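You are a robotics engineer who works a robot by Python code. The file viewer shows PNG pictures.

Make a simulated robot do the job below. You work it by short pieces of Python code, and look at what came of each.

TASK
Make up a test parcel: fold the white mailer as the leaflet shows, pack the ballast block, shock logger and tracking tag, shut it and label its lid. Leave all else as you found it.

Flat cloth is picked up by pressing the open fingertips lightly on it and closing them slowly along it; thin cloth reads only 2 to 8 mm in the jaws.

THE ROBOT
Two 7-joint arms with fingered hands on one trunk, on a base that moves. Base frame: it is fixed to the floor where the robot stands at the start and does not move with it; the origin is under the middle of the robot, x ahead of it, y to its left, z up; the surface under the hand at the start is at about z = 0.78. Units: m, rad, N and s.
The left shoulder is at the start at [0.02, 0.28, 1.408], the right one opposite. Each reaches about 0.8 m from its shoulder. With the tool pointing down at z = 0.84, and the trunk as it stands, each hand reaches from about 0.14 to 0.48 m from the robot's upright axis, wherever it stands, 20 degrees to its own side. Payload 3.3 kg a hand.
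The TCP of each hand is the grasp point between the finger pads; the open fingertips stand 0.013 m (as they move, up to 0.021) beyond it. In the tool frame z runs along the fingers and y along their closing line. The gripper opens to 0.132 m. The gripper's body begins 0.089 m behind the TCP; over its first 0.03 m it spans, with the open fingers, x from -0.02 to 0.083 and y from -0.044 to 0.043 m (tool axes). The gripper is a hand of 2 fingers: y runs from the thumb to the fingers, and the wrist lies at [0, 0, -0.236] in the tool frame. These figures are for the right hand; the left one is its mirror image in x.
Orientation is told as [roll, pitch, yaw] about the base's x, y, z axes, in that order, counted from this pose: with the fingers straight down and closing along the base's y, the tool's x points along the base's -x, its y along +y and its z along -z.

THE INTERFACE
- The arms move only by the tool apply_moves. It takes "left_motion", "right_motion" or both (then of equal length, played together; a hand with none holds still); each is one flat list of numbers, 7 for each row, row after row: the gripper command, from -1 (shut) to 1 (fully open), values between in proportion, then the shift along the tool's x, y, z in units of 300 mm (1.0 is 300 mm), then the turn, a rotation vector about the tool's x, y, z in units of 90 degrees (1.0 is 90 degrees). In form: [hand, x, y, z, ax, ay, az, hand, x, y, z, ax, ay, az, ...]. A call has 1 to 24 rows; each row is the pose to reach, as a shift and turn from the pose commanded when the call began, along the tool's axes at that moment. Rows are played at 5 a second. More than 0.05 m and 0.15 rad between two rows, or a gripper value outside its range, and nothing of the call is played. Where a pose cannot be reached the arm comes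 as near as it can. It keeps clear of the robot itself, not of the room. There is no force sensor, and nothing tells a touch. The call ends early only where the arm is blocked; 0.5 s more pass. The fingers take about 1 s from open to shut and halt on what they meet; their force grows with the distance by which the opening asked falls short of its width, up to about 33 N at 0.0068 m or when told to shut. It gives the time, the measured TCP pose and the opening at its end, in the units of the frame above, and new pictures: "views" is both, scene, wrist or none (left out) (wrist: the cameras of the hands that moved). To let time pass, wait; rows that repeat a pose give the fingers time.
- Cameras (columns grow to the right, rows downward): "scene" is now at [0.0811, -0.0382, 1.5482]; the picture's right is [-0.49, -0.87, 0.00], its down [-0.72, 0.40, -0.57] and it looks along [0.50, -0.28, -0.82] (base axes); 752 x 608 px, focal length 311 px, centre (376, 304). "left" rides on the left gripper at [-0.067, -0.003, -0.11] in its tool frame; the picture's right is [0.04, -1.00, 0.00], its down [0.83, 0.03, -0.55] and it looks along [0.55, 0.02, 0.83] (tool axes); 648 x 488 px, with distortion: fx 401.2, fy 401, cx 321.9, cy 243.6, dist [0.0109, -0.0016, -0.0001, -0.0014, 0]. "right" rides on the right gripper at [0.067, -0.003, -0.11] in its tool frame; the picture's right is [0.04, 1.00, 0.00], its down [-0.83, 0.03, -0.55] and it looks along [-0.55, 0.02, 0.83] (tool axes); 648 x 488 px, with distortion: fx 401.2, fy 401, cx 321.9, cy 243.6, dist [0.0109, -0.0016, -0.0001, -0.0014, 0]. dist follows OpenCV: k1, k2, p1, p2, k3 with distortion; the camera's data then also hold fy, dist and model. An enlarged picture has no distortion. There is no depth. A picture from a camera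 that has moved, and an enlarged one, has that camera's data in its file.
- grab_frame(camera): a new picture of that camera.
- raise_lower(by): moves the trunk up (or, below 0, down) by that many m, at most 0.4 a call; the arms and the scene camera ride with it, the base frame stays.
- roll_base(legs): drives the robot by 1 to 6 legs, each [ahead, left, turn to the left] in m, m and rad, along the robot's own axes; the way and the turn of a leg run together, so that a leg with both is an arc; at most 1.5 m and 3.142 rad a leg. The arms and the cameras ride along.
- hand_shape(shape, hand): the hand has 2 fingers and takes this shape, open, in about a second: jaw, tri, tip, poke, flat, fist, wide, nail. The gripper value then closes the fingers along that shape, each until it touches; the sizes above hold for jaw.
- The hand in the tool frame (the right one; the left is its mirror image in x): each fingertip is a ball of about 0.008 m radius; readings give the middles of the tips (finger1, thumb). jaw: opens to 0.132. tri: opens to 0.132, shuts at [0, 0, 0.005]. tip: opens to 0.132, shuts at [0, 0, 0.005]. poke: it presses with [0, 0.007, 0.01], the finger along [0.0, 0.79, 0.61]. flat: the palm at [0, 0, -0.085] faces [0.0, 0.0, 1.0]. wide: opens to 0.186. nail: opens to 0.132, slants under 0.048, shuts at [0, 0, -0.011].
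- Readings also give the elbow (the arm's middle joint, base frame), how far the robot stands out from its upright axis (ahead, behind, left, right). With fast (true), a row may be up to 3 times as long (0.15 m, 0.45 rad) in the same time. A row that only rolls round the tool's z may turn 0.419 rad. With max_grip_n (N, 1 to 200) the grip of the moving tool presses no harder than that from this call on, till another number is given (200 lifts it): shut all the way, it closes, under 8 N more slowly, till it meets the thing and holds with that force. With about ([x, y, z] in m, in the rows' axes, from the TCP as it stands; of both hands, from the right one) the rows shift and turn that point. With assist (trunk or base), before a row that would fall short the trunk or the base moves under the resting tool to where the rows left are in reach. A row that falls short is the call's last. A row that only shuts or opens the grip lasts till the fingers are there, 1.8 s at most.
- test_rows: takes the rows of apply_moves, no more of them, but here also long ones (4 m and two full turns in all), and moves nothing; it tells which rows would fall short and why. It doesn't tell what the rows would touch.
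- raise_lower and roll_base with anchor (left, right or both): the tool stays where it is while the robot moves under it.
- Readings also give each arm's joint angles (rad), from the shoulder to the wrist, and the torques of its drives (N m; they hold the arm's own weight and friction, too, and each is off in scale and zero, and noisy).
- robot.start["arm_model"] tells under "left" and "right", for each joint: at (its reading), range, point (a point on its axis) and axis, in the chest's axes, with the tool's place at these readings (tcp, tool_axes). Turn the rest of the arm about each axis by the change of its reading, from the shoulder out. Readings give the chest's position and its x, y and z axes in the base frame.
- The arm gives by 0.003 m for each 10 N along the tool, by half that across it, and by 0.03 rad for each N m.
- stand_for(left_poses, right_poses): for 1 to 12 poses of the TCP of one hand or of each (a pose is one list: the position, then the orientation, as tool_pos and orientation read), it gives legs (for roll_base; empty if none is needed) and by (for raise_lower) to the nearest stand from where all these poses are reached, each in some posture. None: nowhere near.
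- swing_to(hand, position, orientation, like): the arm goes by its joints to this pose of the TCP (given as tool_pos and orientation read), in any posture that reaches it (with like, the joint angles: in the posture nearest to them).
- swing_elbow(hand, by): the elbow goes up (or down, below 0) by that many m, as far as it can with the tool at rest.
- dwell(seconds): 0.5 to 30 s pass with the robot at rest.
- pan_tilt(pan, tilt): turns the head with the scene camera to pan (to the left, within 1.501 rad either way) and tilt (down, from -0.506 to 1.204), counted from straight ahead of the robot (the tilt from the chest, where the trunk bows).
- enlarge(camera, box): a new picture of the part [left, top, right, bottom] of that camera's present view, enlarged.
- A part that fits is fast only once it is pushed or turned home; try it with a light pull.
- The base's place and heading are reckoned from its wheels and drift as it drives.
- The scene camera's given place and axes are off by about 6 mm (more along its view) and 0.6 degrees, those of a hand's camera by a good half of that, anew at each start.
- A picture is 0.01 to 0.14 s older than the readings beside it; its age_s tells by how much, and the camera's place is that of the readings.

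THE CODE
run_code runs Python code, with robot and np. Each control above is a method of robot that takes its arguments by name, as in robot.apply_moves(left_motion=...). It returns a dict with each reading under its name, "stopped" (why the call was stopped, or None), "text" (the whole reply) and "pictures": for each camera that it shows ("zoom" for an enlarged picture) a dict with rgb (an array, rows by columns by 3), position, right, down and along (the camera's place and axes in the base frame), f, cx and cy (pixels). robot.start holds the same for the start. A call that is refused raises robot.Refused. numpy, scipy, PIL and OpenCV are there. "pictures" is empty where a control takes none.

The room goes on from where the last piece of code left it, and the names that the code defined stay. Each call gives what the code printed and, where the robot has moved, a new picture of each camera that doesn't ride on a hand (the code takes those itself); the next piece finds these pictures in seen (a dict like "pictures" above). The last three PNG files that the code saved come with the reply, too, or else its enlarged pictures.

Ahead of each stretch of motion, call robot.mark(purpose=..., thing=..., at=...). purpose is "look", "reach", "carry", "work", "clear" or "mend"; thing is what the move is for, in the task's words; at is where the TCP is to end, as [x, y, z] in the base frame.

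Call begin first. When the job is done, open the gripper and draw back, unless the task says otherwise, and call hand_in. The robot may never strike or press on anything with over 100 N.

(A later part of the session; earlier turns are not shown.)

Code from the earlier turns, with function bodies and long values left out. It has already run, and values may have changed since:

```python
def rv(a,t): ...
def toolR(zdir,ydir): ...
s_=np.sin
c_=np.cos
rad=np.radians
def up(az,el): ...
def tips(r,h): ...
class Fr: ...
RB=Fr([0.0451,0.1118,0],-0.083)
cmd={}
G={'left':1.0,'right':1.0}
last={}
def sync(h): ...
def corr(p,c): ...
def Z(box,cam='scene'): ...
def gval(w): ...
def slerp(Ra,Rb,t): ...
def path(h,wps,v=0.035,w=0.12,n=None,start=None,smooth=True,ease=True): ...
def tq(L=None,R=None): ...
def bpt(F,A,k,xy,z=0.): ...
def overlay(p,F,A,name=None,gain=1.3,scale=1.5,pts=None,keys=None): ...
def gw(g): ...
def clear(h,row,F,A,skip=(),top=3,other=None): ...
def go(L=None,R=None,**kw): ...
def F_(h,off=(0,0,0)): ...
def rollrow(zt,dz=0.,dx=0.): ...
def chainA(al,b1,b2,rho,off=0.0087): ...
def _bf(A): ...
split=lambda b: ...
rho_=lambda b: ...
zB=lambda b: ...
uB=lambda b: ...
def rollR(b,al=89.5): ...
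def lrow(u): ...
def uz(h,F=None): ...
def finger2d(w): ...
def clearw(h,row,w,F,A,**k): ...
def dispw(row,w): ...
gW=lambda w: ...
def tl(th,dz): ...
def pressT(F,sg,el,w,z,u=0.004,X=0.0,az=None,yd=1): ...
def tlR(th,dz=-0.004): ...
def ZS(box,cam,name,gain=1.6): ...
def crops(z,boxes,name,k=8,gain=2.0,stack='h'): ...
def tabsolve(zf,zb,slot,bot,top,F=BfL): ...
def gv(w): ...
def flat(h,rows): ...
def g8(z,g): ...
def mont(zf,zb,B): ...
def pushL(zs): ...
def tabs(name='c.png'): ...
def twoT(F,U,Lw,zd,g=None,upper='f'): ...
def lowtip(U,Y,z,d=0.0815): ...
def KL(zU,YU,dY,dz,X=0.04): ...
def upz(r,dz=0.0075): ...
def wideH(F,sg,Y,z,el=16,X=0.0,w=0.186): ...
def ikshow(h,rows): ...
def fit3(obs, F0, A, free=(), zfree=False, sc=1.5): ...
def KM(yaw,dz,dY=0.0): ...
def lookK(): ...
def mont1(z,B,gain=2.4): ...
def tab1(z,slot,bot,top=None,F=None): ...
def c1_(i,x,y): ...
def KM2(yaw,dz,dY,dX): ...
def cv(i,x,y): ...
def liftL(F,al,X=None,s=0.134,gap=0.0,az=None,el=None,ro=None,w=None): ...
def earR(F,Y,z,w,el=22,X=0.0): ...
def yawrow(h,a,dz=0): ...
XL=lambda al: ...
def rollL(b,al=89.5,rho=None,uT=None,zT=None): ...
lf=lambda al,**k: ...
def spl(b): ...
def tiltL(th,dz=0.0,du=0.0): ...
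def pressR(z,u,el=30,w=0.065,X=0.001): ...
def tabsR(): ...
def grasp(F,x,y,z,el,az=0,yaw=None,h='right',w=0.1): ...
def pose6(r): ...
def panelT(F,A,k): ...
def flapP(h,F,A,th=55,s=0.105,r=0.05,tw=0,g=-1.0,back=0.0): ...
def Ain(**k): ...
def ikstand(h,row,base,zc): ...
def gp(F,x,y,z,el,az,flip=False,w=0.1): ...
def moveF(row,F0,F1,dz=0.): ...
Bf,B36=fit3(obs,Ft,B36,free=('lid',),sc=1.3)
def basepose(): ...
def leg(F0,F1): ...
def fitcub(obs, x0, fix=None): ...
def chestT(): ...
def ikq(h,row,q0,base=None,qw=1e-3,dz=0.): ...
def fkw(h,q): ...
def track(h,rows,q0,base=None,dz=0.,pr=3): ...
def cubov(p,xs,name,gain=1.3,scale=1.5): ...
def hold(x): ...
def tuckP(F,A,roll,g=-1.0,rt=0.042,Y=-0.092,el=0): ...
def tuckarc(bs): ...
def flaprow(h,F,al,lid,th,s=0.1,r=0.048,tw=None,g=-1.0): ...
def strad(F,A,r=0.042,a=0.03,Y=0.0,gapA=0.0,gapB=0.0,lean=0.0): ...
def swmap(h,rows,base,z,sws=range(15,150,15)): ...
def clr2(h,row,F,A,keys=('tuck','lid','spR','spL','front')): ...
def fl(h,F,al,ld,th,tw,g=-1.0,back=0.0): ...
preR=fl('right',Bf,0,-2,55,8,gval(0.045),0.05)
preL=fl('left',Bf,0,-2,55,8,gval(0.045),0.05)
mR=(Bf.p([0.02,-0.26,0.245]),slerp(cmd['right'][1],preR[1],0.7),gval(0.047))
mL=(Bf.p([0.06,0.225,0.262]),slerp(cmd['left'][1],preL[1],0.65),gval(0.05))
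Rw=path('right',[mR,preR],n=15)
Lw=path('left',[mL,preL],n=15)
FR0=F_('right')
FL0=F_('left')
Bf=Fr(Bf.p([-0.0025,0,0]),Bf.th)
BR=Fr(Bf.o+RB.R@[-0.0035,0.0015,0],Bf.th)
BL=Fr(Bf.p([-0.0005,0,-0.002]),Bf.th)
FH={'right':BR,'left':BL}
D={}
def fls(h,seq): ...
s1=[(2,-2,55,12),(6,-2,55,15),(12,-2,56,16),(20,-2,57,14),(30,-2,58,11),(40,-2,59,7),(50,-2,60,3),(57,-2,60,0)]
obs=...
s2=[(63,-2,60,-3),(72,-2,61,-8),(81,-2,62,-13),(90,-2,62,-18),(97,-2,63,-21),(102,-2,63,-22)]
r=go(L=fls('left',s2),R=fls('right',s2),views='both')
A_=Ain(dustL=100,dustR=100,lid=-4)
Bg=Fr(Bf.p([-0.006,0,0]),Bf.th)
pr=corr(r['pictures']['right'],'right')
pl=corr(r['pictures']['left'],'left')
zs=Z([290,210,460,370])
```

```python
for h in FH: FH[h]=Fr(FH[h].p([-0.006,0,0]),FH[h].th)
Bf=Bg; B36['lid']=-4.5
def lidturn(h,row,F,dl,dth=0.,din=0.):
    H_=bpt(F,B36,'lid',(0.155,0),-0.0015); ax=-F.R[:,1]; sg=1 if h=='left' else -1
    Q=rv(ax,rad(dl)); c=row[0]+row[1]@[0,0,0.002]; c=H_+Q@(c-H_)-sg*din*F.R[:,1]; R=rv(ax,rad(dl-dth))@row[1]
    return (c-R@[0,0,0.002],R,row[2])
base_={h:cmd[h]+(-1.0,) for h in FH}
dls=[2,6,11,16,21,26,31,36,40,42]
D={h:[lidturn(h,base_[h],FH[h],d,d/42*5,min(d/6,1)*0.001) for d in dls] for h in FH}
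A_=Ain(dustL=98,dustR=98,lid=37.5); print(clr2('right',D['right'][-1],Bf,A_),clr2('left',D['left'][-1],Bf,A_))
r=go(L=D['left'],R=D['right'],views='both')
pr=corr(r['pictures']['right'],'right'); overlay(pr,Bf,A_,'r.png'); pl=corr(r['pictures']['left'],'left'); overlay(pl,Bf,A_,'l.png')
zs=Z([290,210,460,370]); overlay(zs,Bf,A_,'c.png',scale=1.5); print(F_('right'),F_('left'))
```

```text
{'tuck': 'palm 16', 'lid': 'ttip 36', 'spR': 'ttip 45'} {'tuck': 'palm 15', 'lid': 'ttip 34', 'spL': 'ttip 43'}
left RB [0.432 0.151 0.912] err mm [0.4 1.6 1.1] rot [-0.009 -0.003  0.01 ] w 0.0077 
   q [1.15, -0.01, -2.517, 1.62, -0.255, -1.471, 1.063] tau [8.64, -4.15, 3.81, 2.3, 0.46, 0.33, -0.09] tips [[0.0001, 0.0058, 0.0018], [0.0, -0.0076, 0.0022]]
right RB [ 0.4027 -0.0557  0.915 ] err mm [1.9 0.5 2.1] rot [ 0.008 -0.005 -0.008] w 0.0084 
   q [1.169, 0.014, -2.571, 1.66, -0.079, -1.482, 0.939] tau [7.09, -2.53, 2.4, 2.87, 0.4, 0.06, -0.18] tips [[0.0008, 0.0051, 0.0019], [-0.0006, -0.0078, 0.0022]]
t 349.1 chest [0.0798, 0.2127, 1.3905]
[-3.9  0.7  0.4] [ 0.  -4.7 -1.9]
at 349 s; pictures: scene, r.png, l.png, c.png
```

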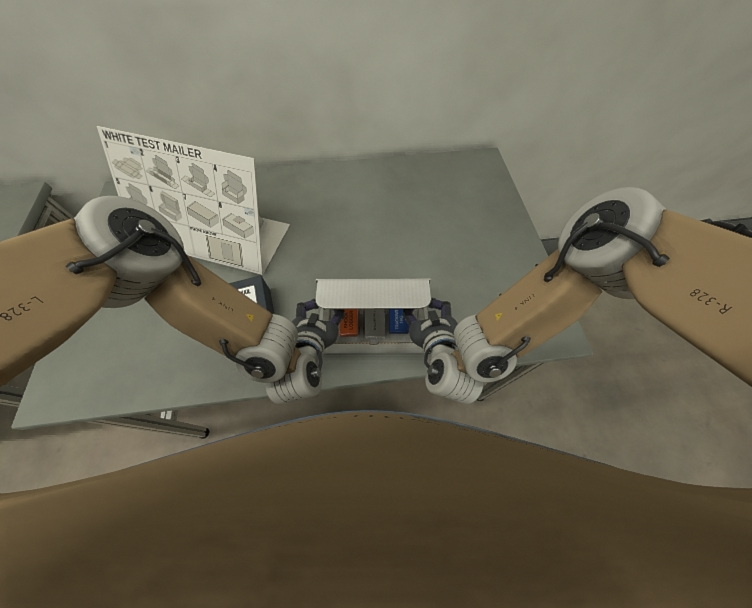

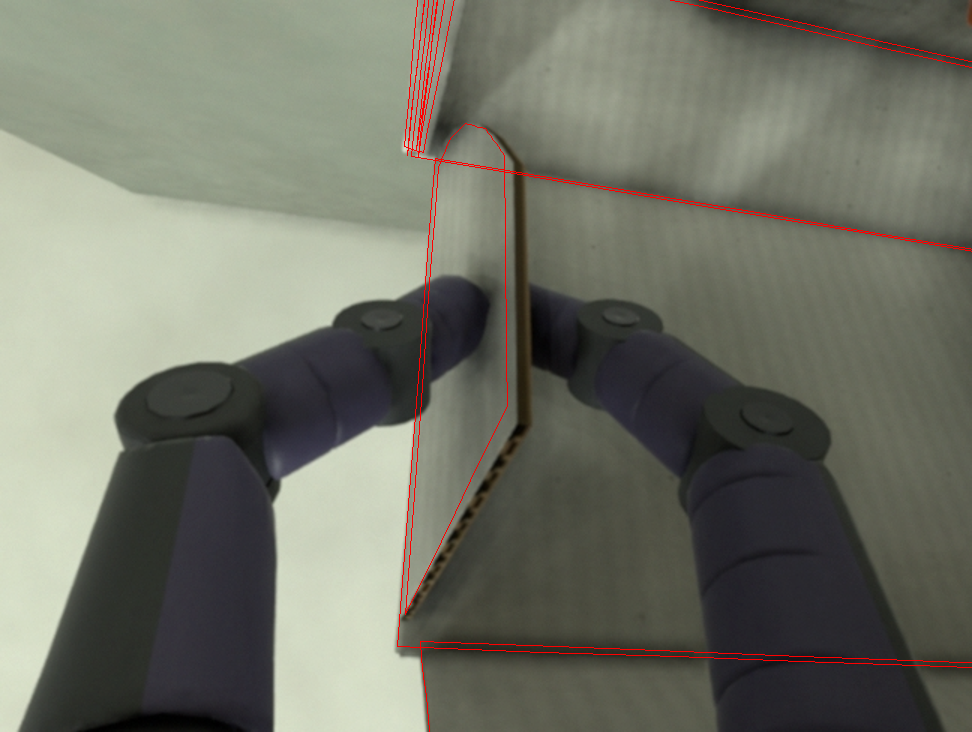

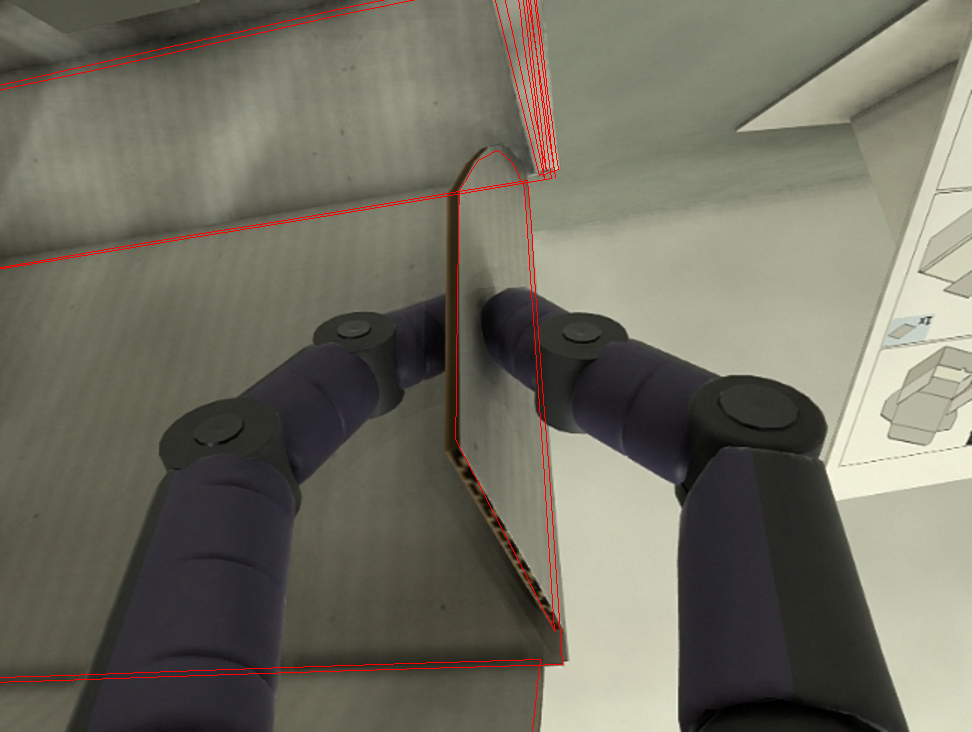

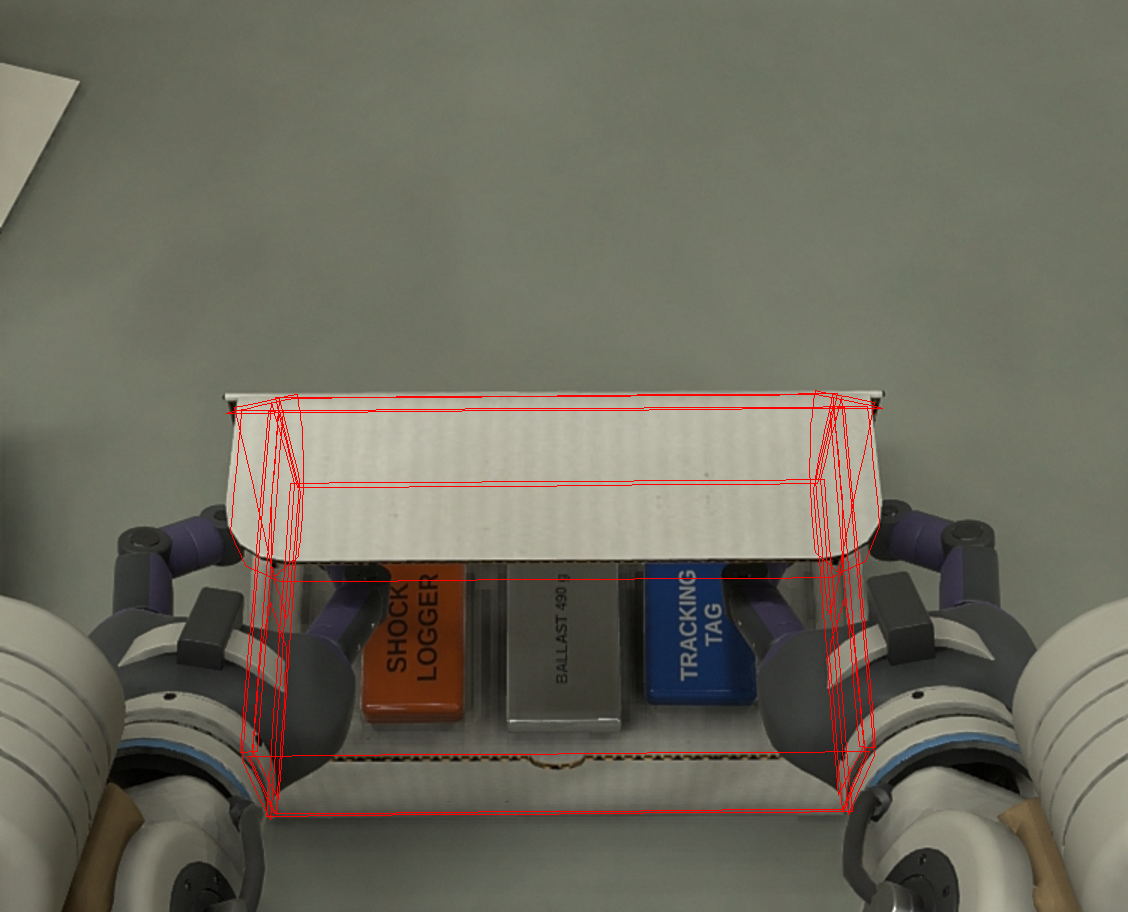

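```python
base2={h:cmd[h]+(-1.0,) for h in FH}
D={h:[lidturn(h,base2[h],FH[h],d,d/12*2.5) for d in(2,6,10,12)] for h in FH}
A_=Ain(dustL=99,dustR=99,lid=47.5); print(clr2('right',D['right'][-1],Bf,A_),clr2('left',D['left'][-1],Bf,A_))
print(tq(D['left'],D['right']))
print(RB.inv(last['right_elbow']),RB.inv(last['left_elbow']))
A2=Ain(dustL=99,dustR=88,lid=47.5)
e=D['right'][-1]
def back_(row,d,g,dy=0,dz=0): return (row[0]-row[1][:,2]*d+Bf.R@[0,dy,dz],row[1],g)
o1=back_(e,0.003,gval(0.02),-0.004); o2=back_(e,0.035,gval(0.04),-0.012); o3=back_(e,0.065,gval(0.045),-0.025)
st=strad(Bf,A2,lean=15,gapA=0.012,gapB=0.012); stp=(st[0]-st[1][:,2]*0.012,st[1],st[2]); print(Bf.inv(st[0]),Bf.R.T@st[1][:,2],gw(st[2]),Bf.inv(o3[0]))
m1=(Bf.p([-0.115,-0.15,0.215]),slerp(o3[1],st[1],0.35),gval(0.055)); m2=(Bf.p([-0.07,-0.08,0.235]),slerp(o3[1],st[1],0.8),gval(0.07))
Rw=[o1]+path('right',[o2,o3,m1,m2,stp],start=o1,v=0.03,w=0.13)
print(len(Rw),tq(R=D['right']+Rw))
for x in Rw: print(clear('right',x,Bf,A2,top=2,other=D['left'][-1]))
```

```text
{'tuck': 'palm 18', 'lid': 'ttip 39', 'spR': 'ttip 26', 'front': 'fhub1 39'} {'tuck': 'palm 18', 'lid': 'ttip 38', 'spL': 'ttip 24', 'front': 'fhub1 39'}
left hand would fall short: row 3, 4 (row 3: joint 3 at its end (1 is at the shoulder); short by 0.006 m and 0.035 rad; another posture of the arm reaches the last pose; with assist the robot looks for a place from which the rows are in reach) | right hand would fall short: row 3, 4 (row 3: joint 3 at its end (1 is at the should
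[ 0.264  -0.2     1.2571] [0.3316 0.3248 1.2525]
[-0.0257 -0.0013  0.1949] [-0.2435  0.2588 -0.9347] 0.06794874985440805 [-0.0793 -0.1336  0.1336]
19 right hand would fall short: row 3, 4, 5, 14, 15, 16, 17, 18, 19, 20, 21, 22, 23 (row 3: joint 3 at its end (1 is at the shoulder); short by 0.006 m and 0.035 rad; another posture of the arm reaches the last pose; with assist the robot looks for a place from which the rows are in reach)
ttip-dustR -2, tdist-dustR 4
ttip-dustR 8, tdist-dustR 13
ftip-dustR 15, fdist-dustR 23
ftip-dustR 24, fhub2-tuck 25
fhub2-tuck 20, fdist-tuck 20
ftip-tuck 15, fdist-tuck 20
ftip-tuck 22, fdist-tuck 30
ftip-tuck 37, fdist-tuck 46
ftip-tuck 46, fdist-tuck 56
ftip-tuck 47, ttip-tuck 55
ftip-tuck 45, ttip-tuck 46
ttip-tuck 39, ttip-lid 45
ttip-tuck 34, ttip-lid 37
ttip-tuck 32, ttip-lid 33
ttip-tuck 28, ttip-lid 28
ttip-tuck 22, ttip-lid 22
ttip-tuck 19, ttip-lid 19
ttip-lid 21, ttip-tuck 25
ttip-lid 22, ftip-tuck 22
at 349 s; pictures: scene
```

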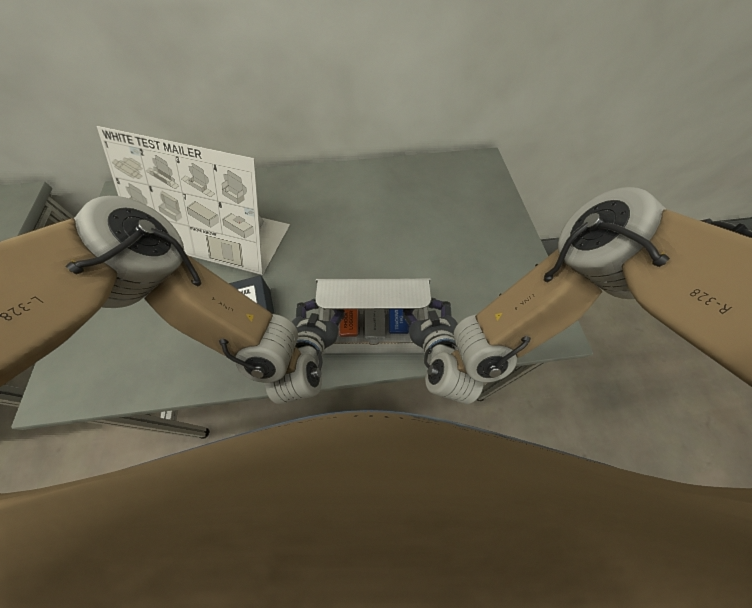

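```python
for dl,dth in((10,5),(10,7),(8,5)):
    D={h:[lidturn(h,base2[h],FH[h],dl*u,dth*u) for u in(0.2,0.55,0.85,1)] for h in FH}
    A_=Ain(dustL=99,dustR=99,lid=35.5+dl); print(dl,dth,clr2('right',D['right'][-1],Bf,A_),tq(D['left'],D['right'])[:150])
dl,dth=10,6; D={h:[lidturn(h,base2[h],FH[h],dl*u,dth*u) for u in(0.2,0.55,0.85,1)] for h in FH}
A2=Ain(dustL=99,dustR=88,lid=35.5+dl); e=D['right'][-1]
o1=back_(e,0.004,gval(0.02),-0.006); o2=back_(e,0.035,gval(0.04),-0.014); o3=back_(e,0.06,gval(0.045),-0.035)
for lean in(25,35):
  for gA in(0.012,0.025):
    st=strad(Bf,A2,r=0.044,a=0.02,lean=lean,gapA=gA,gapB=0.004); stp=(st[0]-st[1][:,2]*0.012,st[1],st[2])
    m1=(Bf.p([-0.11,-0.165,0.215]),slerp(o3[1],st[1],0.4),gval(0.055)); m2=(Bf.p([-0.065,-0.09,0.235]),slerp(o3[1],st[1],0.85),st[2])
    Rw=[o1]+path('right',[o2,o3,m1,m2,stp],start=o1,v=0.03,w=0.13)
    print(lean,gA,(Bf.R.T@st[1][:,2]).round(2),len(Rw),tq(R=D['right']+Rw))
```

```text
10 5 {'tuck': 'palm 14', 'lid': 'ttip 39', 'spR': 'ttip 29', 'front': 'fhub1 47'} every row is in reach
10 7 {'tuck': 'palm 11', 'lid': 'ttip 39', 'spR': 'ttip 29', 'front': 'fhub1 48'} every row is in reach
8 5 {'tuck': 'palm 14', 'lid': 'ttip 39', 'spR': 'ttip 33', 'front': 'fhub1 52'} every row is in reach
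25 0.012 [-0.1   0.42 -0.9 ] 18 right hand would fall short: row 12, 13, 14, 15, 16, 17, 18, 19, 20, 21, 22 (row 12: joint 3, 5 at its end (1 is at the shoulder); short by 0.005 m and 0.035 rad; another posture of the arm reaches the last pose; with assist the robot looks for a place from which the rows are in reach)
25 0.025 [ 0.    0.42 -0.91] 18 right hand would fall short: row 13, 14, 15, 16, 17, 18, 19, 20, 21, 22 (row 13: joint 3, 5 at its end (1 is at the shoulder); short by 0.007 m and 0.105 rad; another posture of the arm reaches the last pose; with assist the robot looks for a place from which the rows are in reach)
35 0.012 [-0.09  0.57 -0.81] 18 right hand would fall short: row 12, 13, 14, 15, 16, 17, 18, 19, 20, 21, 22 (row 12: joint 3, 5 at its end (1 is at the shoulder); short by 0.007 m and 0.07 rad; another posture of the arm reaches the last pose; with assist the robot looks for a place from which the rows are in reach)
35 0.025 [ 0.    0.57 -0.82] 17 right hand would fall short: row 12, 13, 14, 15, 16, 17, 18, 19, 20, 21 (row 12: joint 3, 5 at its end (1 is at the shoulder); short by 0.006 m and 0.07 rad; another posture of the arm reaches the last pose; with assist the robot looks for a place from which the rows are in reach)
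at 349 s; pictures: scene
```

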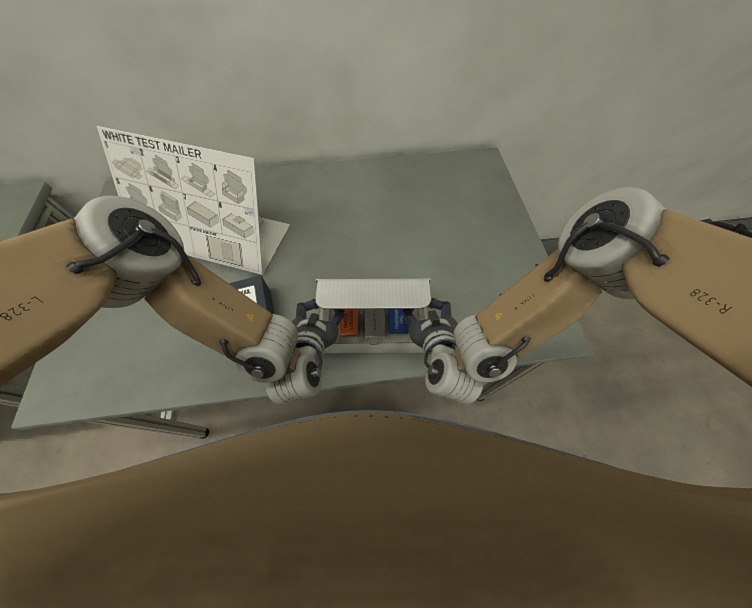

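```python
dl,dth=10,5.5; D={h:[lidturn(h,base2[h],FH[h],dl*u,dth*u) for u in(0.2,0.55,0.85,1)] for h in FH}
e=D['right'][-1]; print(Bf.R.T@e[1][:,2])
o1=back_(e,0.004,gval(0.02),-0.006); o2=back_(e,0.035,gval(0.04),-0.014)
st=strad(Bf,A2,r=0.044,a=0.02,lean=25,gapA=0.02,gapB=0.004); stp=(st[0]-st[1][:,2]*0.012,st[1],st[2])
def ori(az,el,roll=0):
    R=Bf.r(toolR(up(az,el),[-s_(rad(az)),c_(rad(az)),0])); return R@rv([0,0,1],rad(roll))
for nm,(p3,R3,p4,R4) in {'a':([-0.085,-0.17,0.14],ori(20,42),[-0.085,-0.17,0.22],ori(45,62)),'b':([-0.08,-0.19,0.14],ori(35,35),[-0.06,-0.18,0.22],ori(75,45)),'c':([-0.085,-0.17,0.14],ori(10,50),[-0.08,-0.16,0.22],ori(20,78,-25)),'d':([-0.07,-0.2,0.14],ori(25,45),[-0.03,-0.19,0.21],ori(60,60))}.items():
    Rw=[o1]+path('right',[o2,(Bf.p(p3),R3,gval(0.045)),(Bf.p(p4),R4,gval(0.06)),(Bf.p([-0.04,-0.08,0.225]),slerp(R4,st[1],0.8),st[2]),stp],start=o1,v=0.035,w=0.14)
    print(nm,len(Rw),tq(R=D['right']+Rw)[:200])
```

```text
[ 0.8818  0.0788 -0.465 ]
a 16 right hand would fall short: row 9, 10, 11, 12, 13, 14, 15, 16, 17, 18, 19, 20 (row 9: joint 3, 5 at its end (1 is at the shoulder); short by 0.017 m and 0.122 rad; another posture of the arm reaches 
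b 17 right hand would fall short: row 8, 9, 10, 11, 12, 13, 14, 15, 16, 17, 18, 19, 20, 21 (row 8: joint 3, 5 at its end (1 is at the shoulder); short by 0.009 m and 0.07 rad; another posture of the arm re
c 19 every row is in reach
d 17 right hand would fall short: row 8, 9, 10, 11, 12, 13, 14, 15, 16, 17, 18, 19, 20, 21 (row 8: joint 3 at its end (1 is at the shoulder); short by 0.011 m and 0.052 rad; another posture of the arm reac
at 349 s; pictures: scene
```

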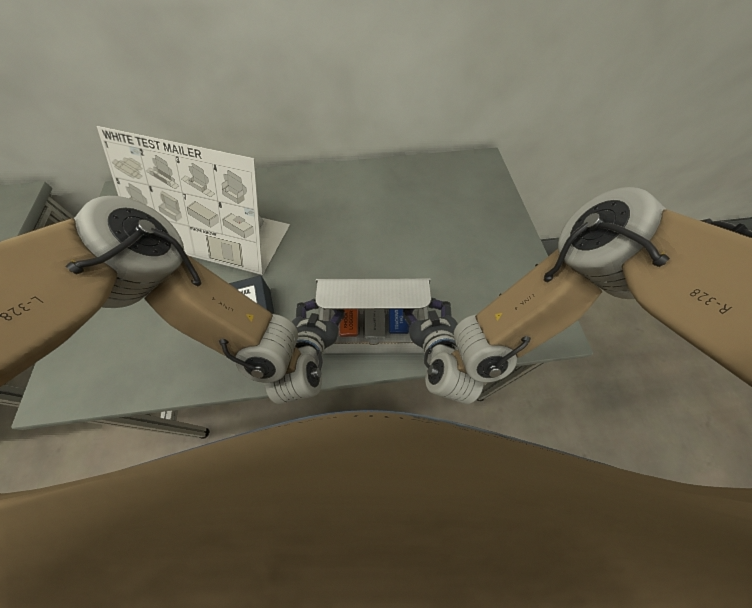

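```python
D={h:[lidturn(h,base2[h],FH[h],dl*u,dth*u,di) for u,di in((0.2,0),(0.55,0),(0.85,-0.0015),(1,-0.0035))] for h in FH}
e=D['right'][-1]
o1=back_(e,0.003,gval(0.02),-0.004); o2=back_(e,0.035,gval(0.04),-0.012)
R4=ori(20,78,-25)
Rw=[o1]+path('right',[o2,(Bf.p([-0.095,-0.168,0.135]),ori(10,46),gval(0.045)),(Bf.p([-0.09,-0.165,0.22]),R4,gval(0.06)),(Bf.p([-0.045,-0.08,0.228]),slerp(R4,st[1],0.8),st[2]),stp],start=o1,v=0.035,w=0.135)
print([clear('right',x,Bf,A2,top=1,other=D['left'][-1]) for x in Rw]); print(len(Rw),tq(D['left'],D['right']+Rw))
```

```text
['ttip-dustR 2', 'ftip-dustR 13', 'ftip-dustR 8', 'ftip-dustR 23', 'fhub2-tuck 37', 'fhub2-tuck 37', 'fhub2-tuck 34', 'ftip-tuck 34', 'ftip-tuck 34', 'ftip-tuck 39', 'ftip-tuck 42', 'ftip-tuck 40', 'ftip-tuck 34', 'ttip-lid 26', 'ttip-lid 21', 'ttip-tuck 22', 'ttip-tuck 24', 'ftip-tuck 18', 'ftip-tuck 15']
19 left hand would fall short: row 4 (row 4: joint 3 at its end (1 is at the shoulder); short by 0.003 m and 0.0 rad; another posture of the arm reaches the last pose; with assist the robot looks for a place from which the rows are in reach)
at 349 s; pictures: scene
```

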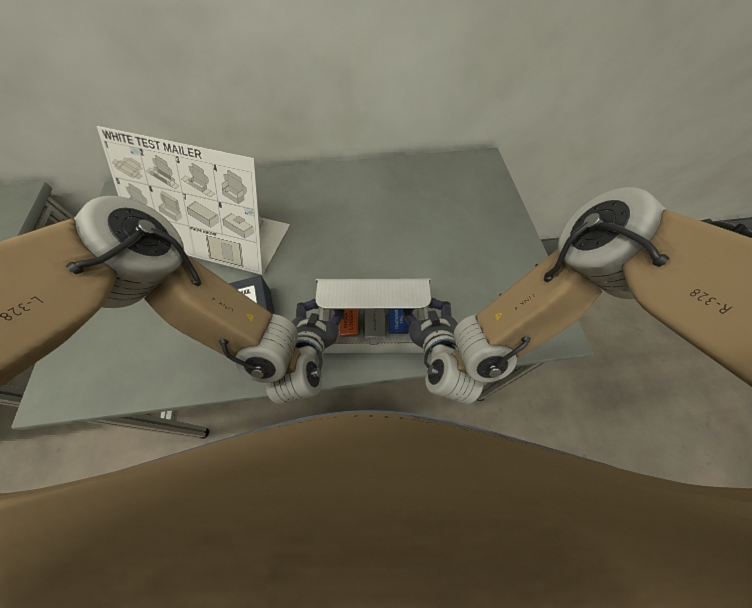

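```python
D['left']=[lidturn('left',base2['left'],FH['left'],dl*u,7.2*u,di) for u,di in((0.2,0),(0.55,0),(0.85,-0.0015),(1,-0.003))]
print(tq(D['left'],D['right']+Rw),clr2('left',D['left'][-1],Bf,A2))
r=go(L=D['left'],R=D['right']+Rw[:3],views='wrist'); prx=corr(r['pictures']['right'],'right'); overlay(prx,Bf,A2,'a.png')
robot.mark(purpose='reach',thing='tuck flap of the white mailer',at=[float(v) for v in st[0]])
r=go(R=Rw[3:],views='both')
pr=corr(r['pictures']['right'],'right'); overlay(pr,Bf,A2,'r.png')
zs=Z([290,210,460,370]); overlay(zs,Bf,A2,'c.png',scale=1.5,pts=tips(last,'right')); print(F_('right'),F_('left'))
```

```text
every row is in reach {'tuck': 'palm 11', 'lid': 'ttip 38', 'spL': 'ttip 26', 'front': 'fhub1 48'}
!! None ['right hand out of reach, approached as far as the arm can: row 4 (row 4: joint 3 at its end (1 is at the shoulder); short by 0.004 m and 0.0 rad)']
left RB [0.4245 0.1551 0.8979] err mm [0.9 1.6 3.8] rot [-0.009 -0.01   0.003] w 0.0078 
   q [1.082, -0.124, -2.566, 1.499, -0.644, -1.499, 1.491] tau [6.58, -4.36, 2.98, 2.03, 0.24, 0.57, -0.07] tips [[0.0001, 0.0058, 0.0018], [0.0, -0.0076, 0.0022]]
right RB [ 0.3933 -0.0574  0.9007] err mm [ 45.   21.5 -12.1] rot [-0.01  -0.064 -0.007] w 0.0084 
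   q [1.077, -0.126, -2.559, 1.506, -0.778, -1.518, 1.618] tau [7.5, -2.77, 2.28, 1.0, -0.09, -0.83, -0.16] tips [[0.0008, 0.0051, 0.0019], [-0.0006, -0.0078, 0.0022]]
Traceback (most recent call last):
  File "code277", line 3, in <module>
    r=go(L=D['left'],R=D['right']+Rw[:3],views='wrist'); prx=corr(r['pictures']['right'],'right'); overlay(prx,Bf,A2,'a.png')
  File "code41", line 14, in go
    return play(L,R,**kw)
  File "code21", line 51, in play
    if bad: rep(D.keys()); raise RuntimeError('short at rows %d-%d'%(a,b))
                           ^^^^^^^^^^^^^^^^^^^^^^^^^^^^^^^^^^^^^^^^^^^^^^^
RuntimeError: short at rows 0-7
at 350 s; pictures: scene
```

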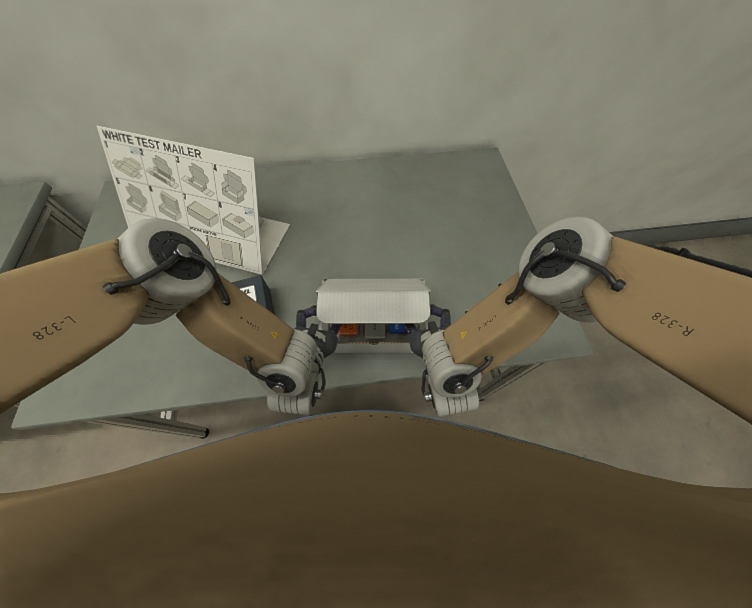

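```python
sync('right'); G['right']=-1.0
pr=corr(robot.grab_frame(camera='right')['pictures']['right'],'right'); overlay(pr,Bf,Ain(dustL=96,dustR=96,lid=44),'r.png')
zs=Z([290,210,460,370]); overlay(zs,Bf,Ain(dustL=96,dustR=96,lid=44),'c.png',scale=1.5); print(F_('right'),F_('left'))
A2=Ain(dustL=96,dustR=88,lid=44)
e=cmd['right']+(-1.0,)
def pitch(row,d): return (row[0],rv(Bf.R[:,1],rad(d))@row[1],row[2])
o1=pitch(back_(e,0.003,gval(0.02),-0.002,0.001),2); o2=pitch(back_(e,0.035,gval(0.04),-0.008,0.0),8)
st=strad(Bf,A2,r=0.044,a=0.02,lean=25,gapA=0.02,gapB=0.004); stp=(st[0]-st[1][:,2]*0.012,st[1],st[2])
Rw=[o1]+path('right',[o2,(Bf.p([-0.092,-0.16,0.135]),ori(8,48),gval(0.045)),(Bf.p([-0.088,-0.16,0.22]),R4,gval(0.06)),(Bf.p([-0.045,-0.08,0.228]),slerp(R4,st[1],0.8),st[2]),stp],start=o1,v=0.035,w=0.135)
print([clear('right',x,Bf,A2,top=1,other=D['left'][-1]) for x in Rw]); print(len(Rw),tq(R=Rw))
```

```text
[-1.3 -0.2  2.3] [ 0.5 -4.3 -5.6]
['ttip-dustR -1', 'ttip-dustR 9', 'ftip-dustR 12', 'ftip-dustR 26', 'fhub2-tuck 35', 'fhub2-tuck 32', 'fhub2-tuck 31', 'ftip-tuck 30', 'ftip-tuck 32', 'ftip-tuck 37', 'ftip-tuck 38', 'ftip-tuck 35', 'ftip-tuck 31', 'ttip-lid 21', 'ttip-tuck 18', 'ttip-lid 19', 'ttip-tuck 21', 'ftip-tuck 18', 'ftip-tuck 15']
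19 every row is in reach
at 350 s; pictures: scene, r.png, c.png
```

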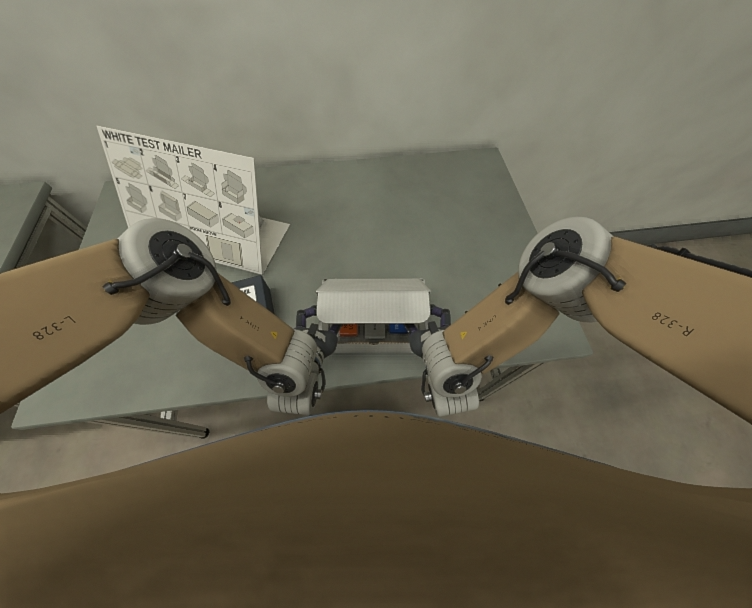

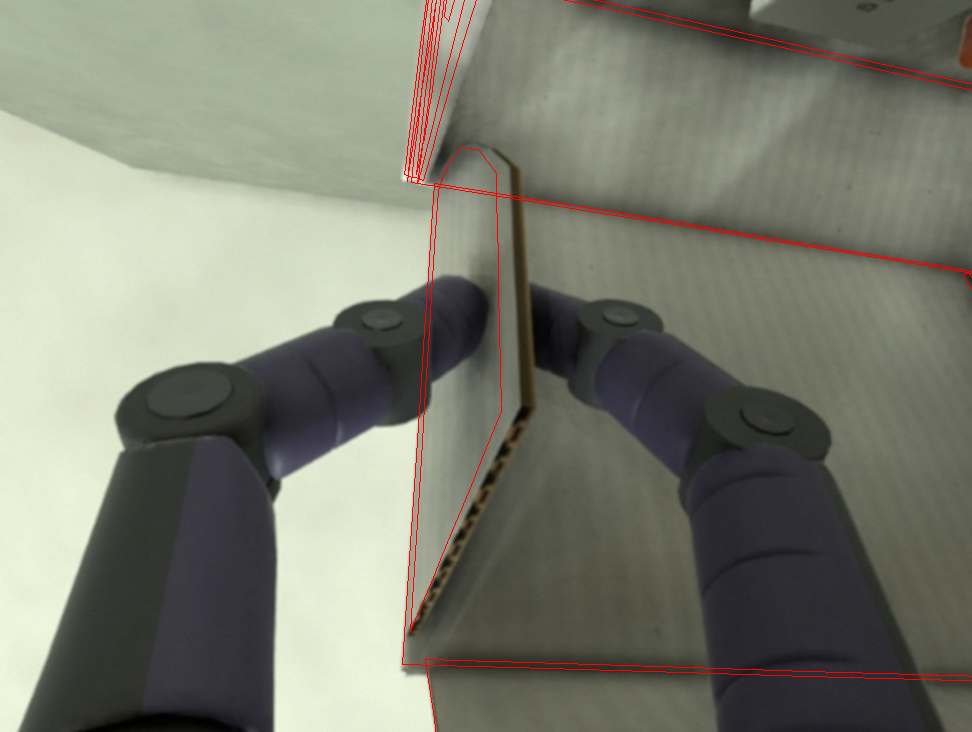

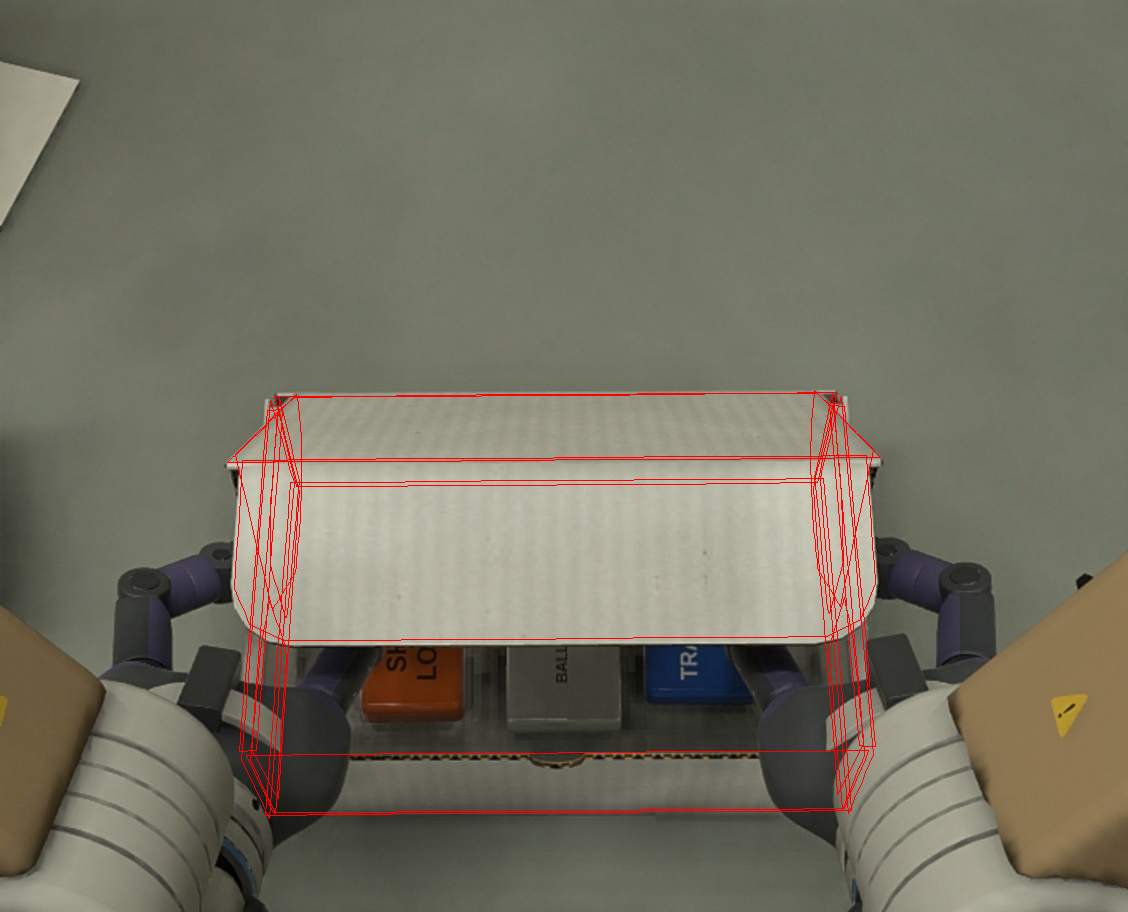

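```python
robot.mark(purpose='reach',thing='tuck flap of the white mailer',at=[float(v) for v in st[0]])
r=go(R=Rw,views='both')
pr=corr(r['pictures']['right'],'right'); overlay(pr,Bf,A2,'r.png')
zs=Z([290,210,460,370]); overlay(zs,Bf,A2,'c.png',scale=1.5,pts=tips(last,'right')); print(F_('right'),F_('left'))
```

```text
right RB [0.4042 0.0416 0.9958] err mm [ 0.1  1.1 -2.7] rot [-0.018 -0.002 -0.   ] w 0.0633 
   q [1.541, 0.138, -2.044, 1.438, -0.696, 0.182, -0.202] tau [10.35, 0.01, 3.29, -0.26, 0.51, 0.02, -0.04] tips [[0.0001, 0.0392, 0.005], [0.0005, -0.04, 0.0052]]
t 355.1 chest [0.0815, 0.2115, 1.3899]
[-0.   1.8 -5.5] [ 1.9  1.2 -2.9]
at 355 s; pictures: scene, r.png, c.png
```

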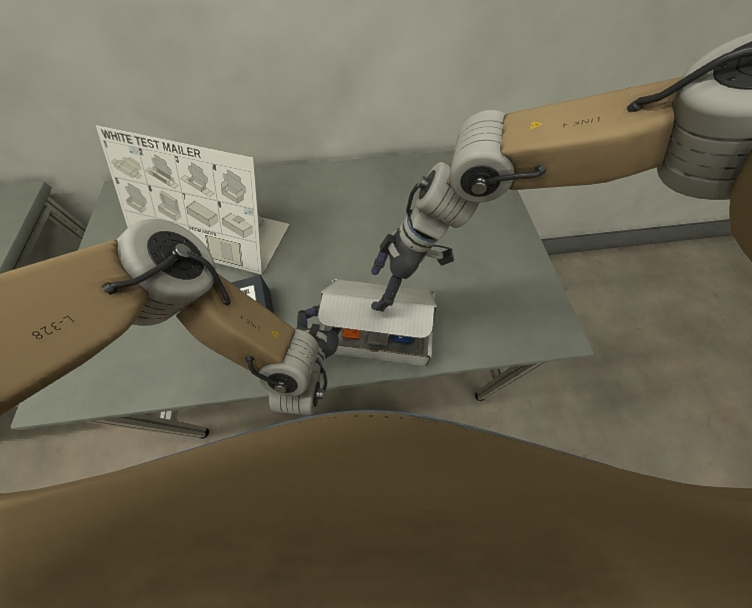

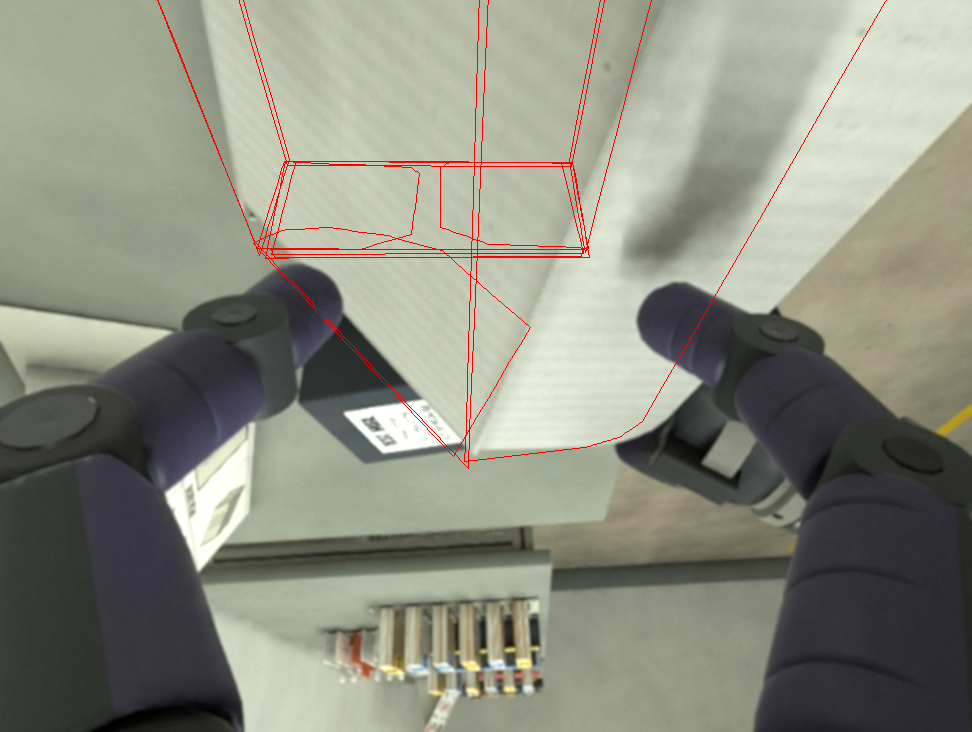

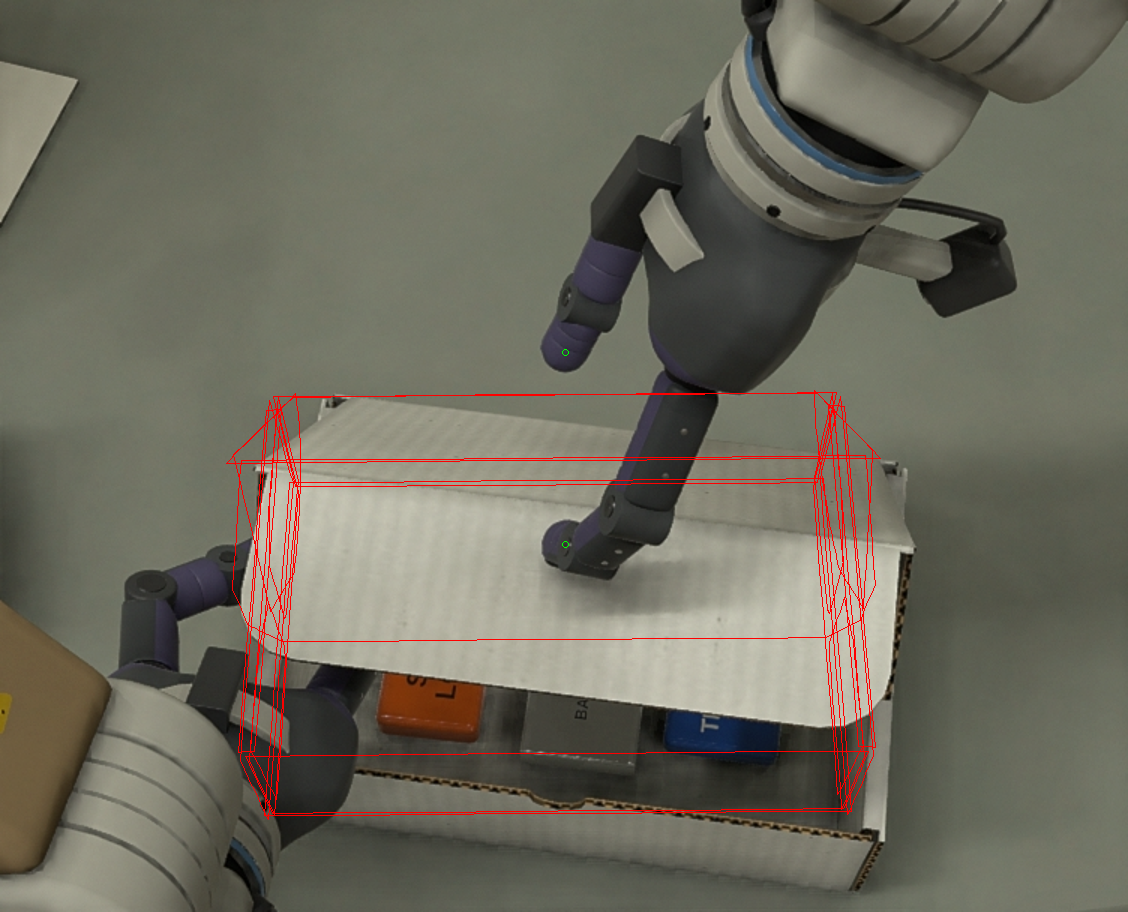

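```python
obs=[(zs,'front',(-0.154,-0.1235,-0.003),(874,840)),(zs,'base',(-0.085,-0.1265,-0.003),(857,890)),
     (zs,'lid',(0.314,0.115,-0.0015),(256,469)),(zs,'lid',(0.314,-0.115,-0.0015),(914,550)),(zs,'back',(0.155,-0.1235,-0.0015),(897,463)),(zs,'back',(0.155,0.1235,-0.0015),(329,397)),
     (zs,'tuck',(0.381,-0.092,-0.003),(830,727)),(zs,'tuck',(0.381,0.092,-0.003),(283,657)),(zs,'front',(-0.154,0,-0.0015),(559,799))]
Bp_=Bf; Bf,A2=fit3(obs,Bp_,A2,free=('lid','tuck','front','back'),sc=1.5); print(RB.inv(Bf.o),np.degrees(Bf.th-RB.th))
overlay(zs,Bf,A2,'c.png',scale=1.5); overlay(pr,Bf,A2,'r.png')
za=ZS([400,275,455,345],'scene','a.png',1.5)
```

```text
shift mm [-13.7 -12.5  -0. ] yaw -8.17 {'lid': np.float64(40.6), 'tuck': np.float64(54.9), 'front': np.float64(87.0), 'back': np.float64(90.2)} res [-0.  2. -2. -0. -0.  1. -0. -2. -0. -0.  2.  0.  1. -0. -0.  1. -1. -2. -0.]
[0.4089 0.0344 0.7839] -15.802690478862818
at 355 s; pictures: c.png, r.png, a.png
```

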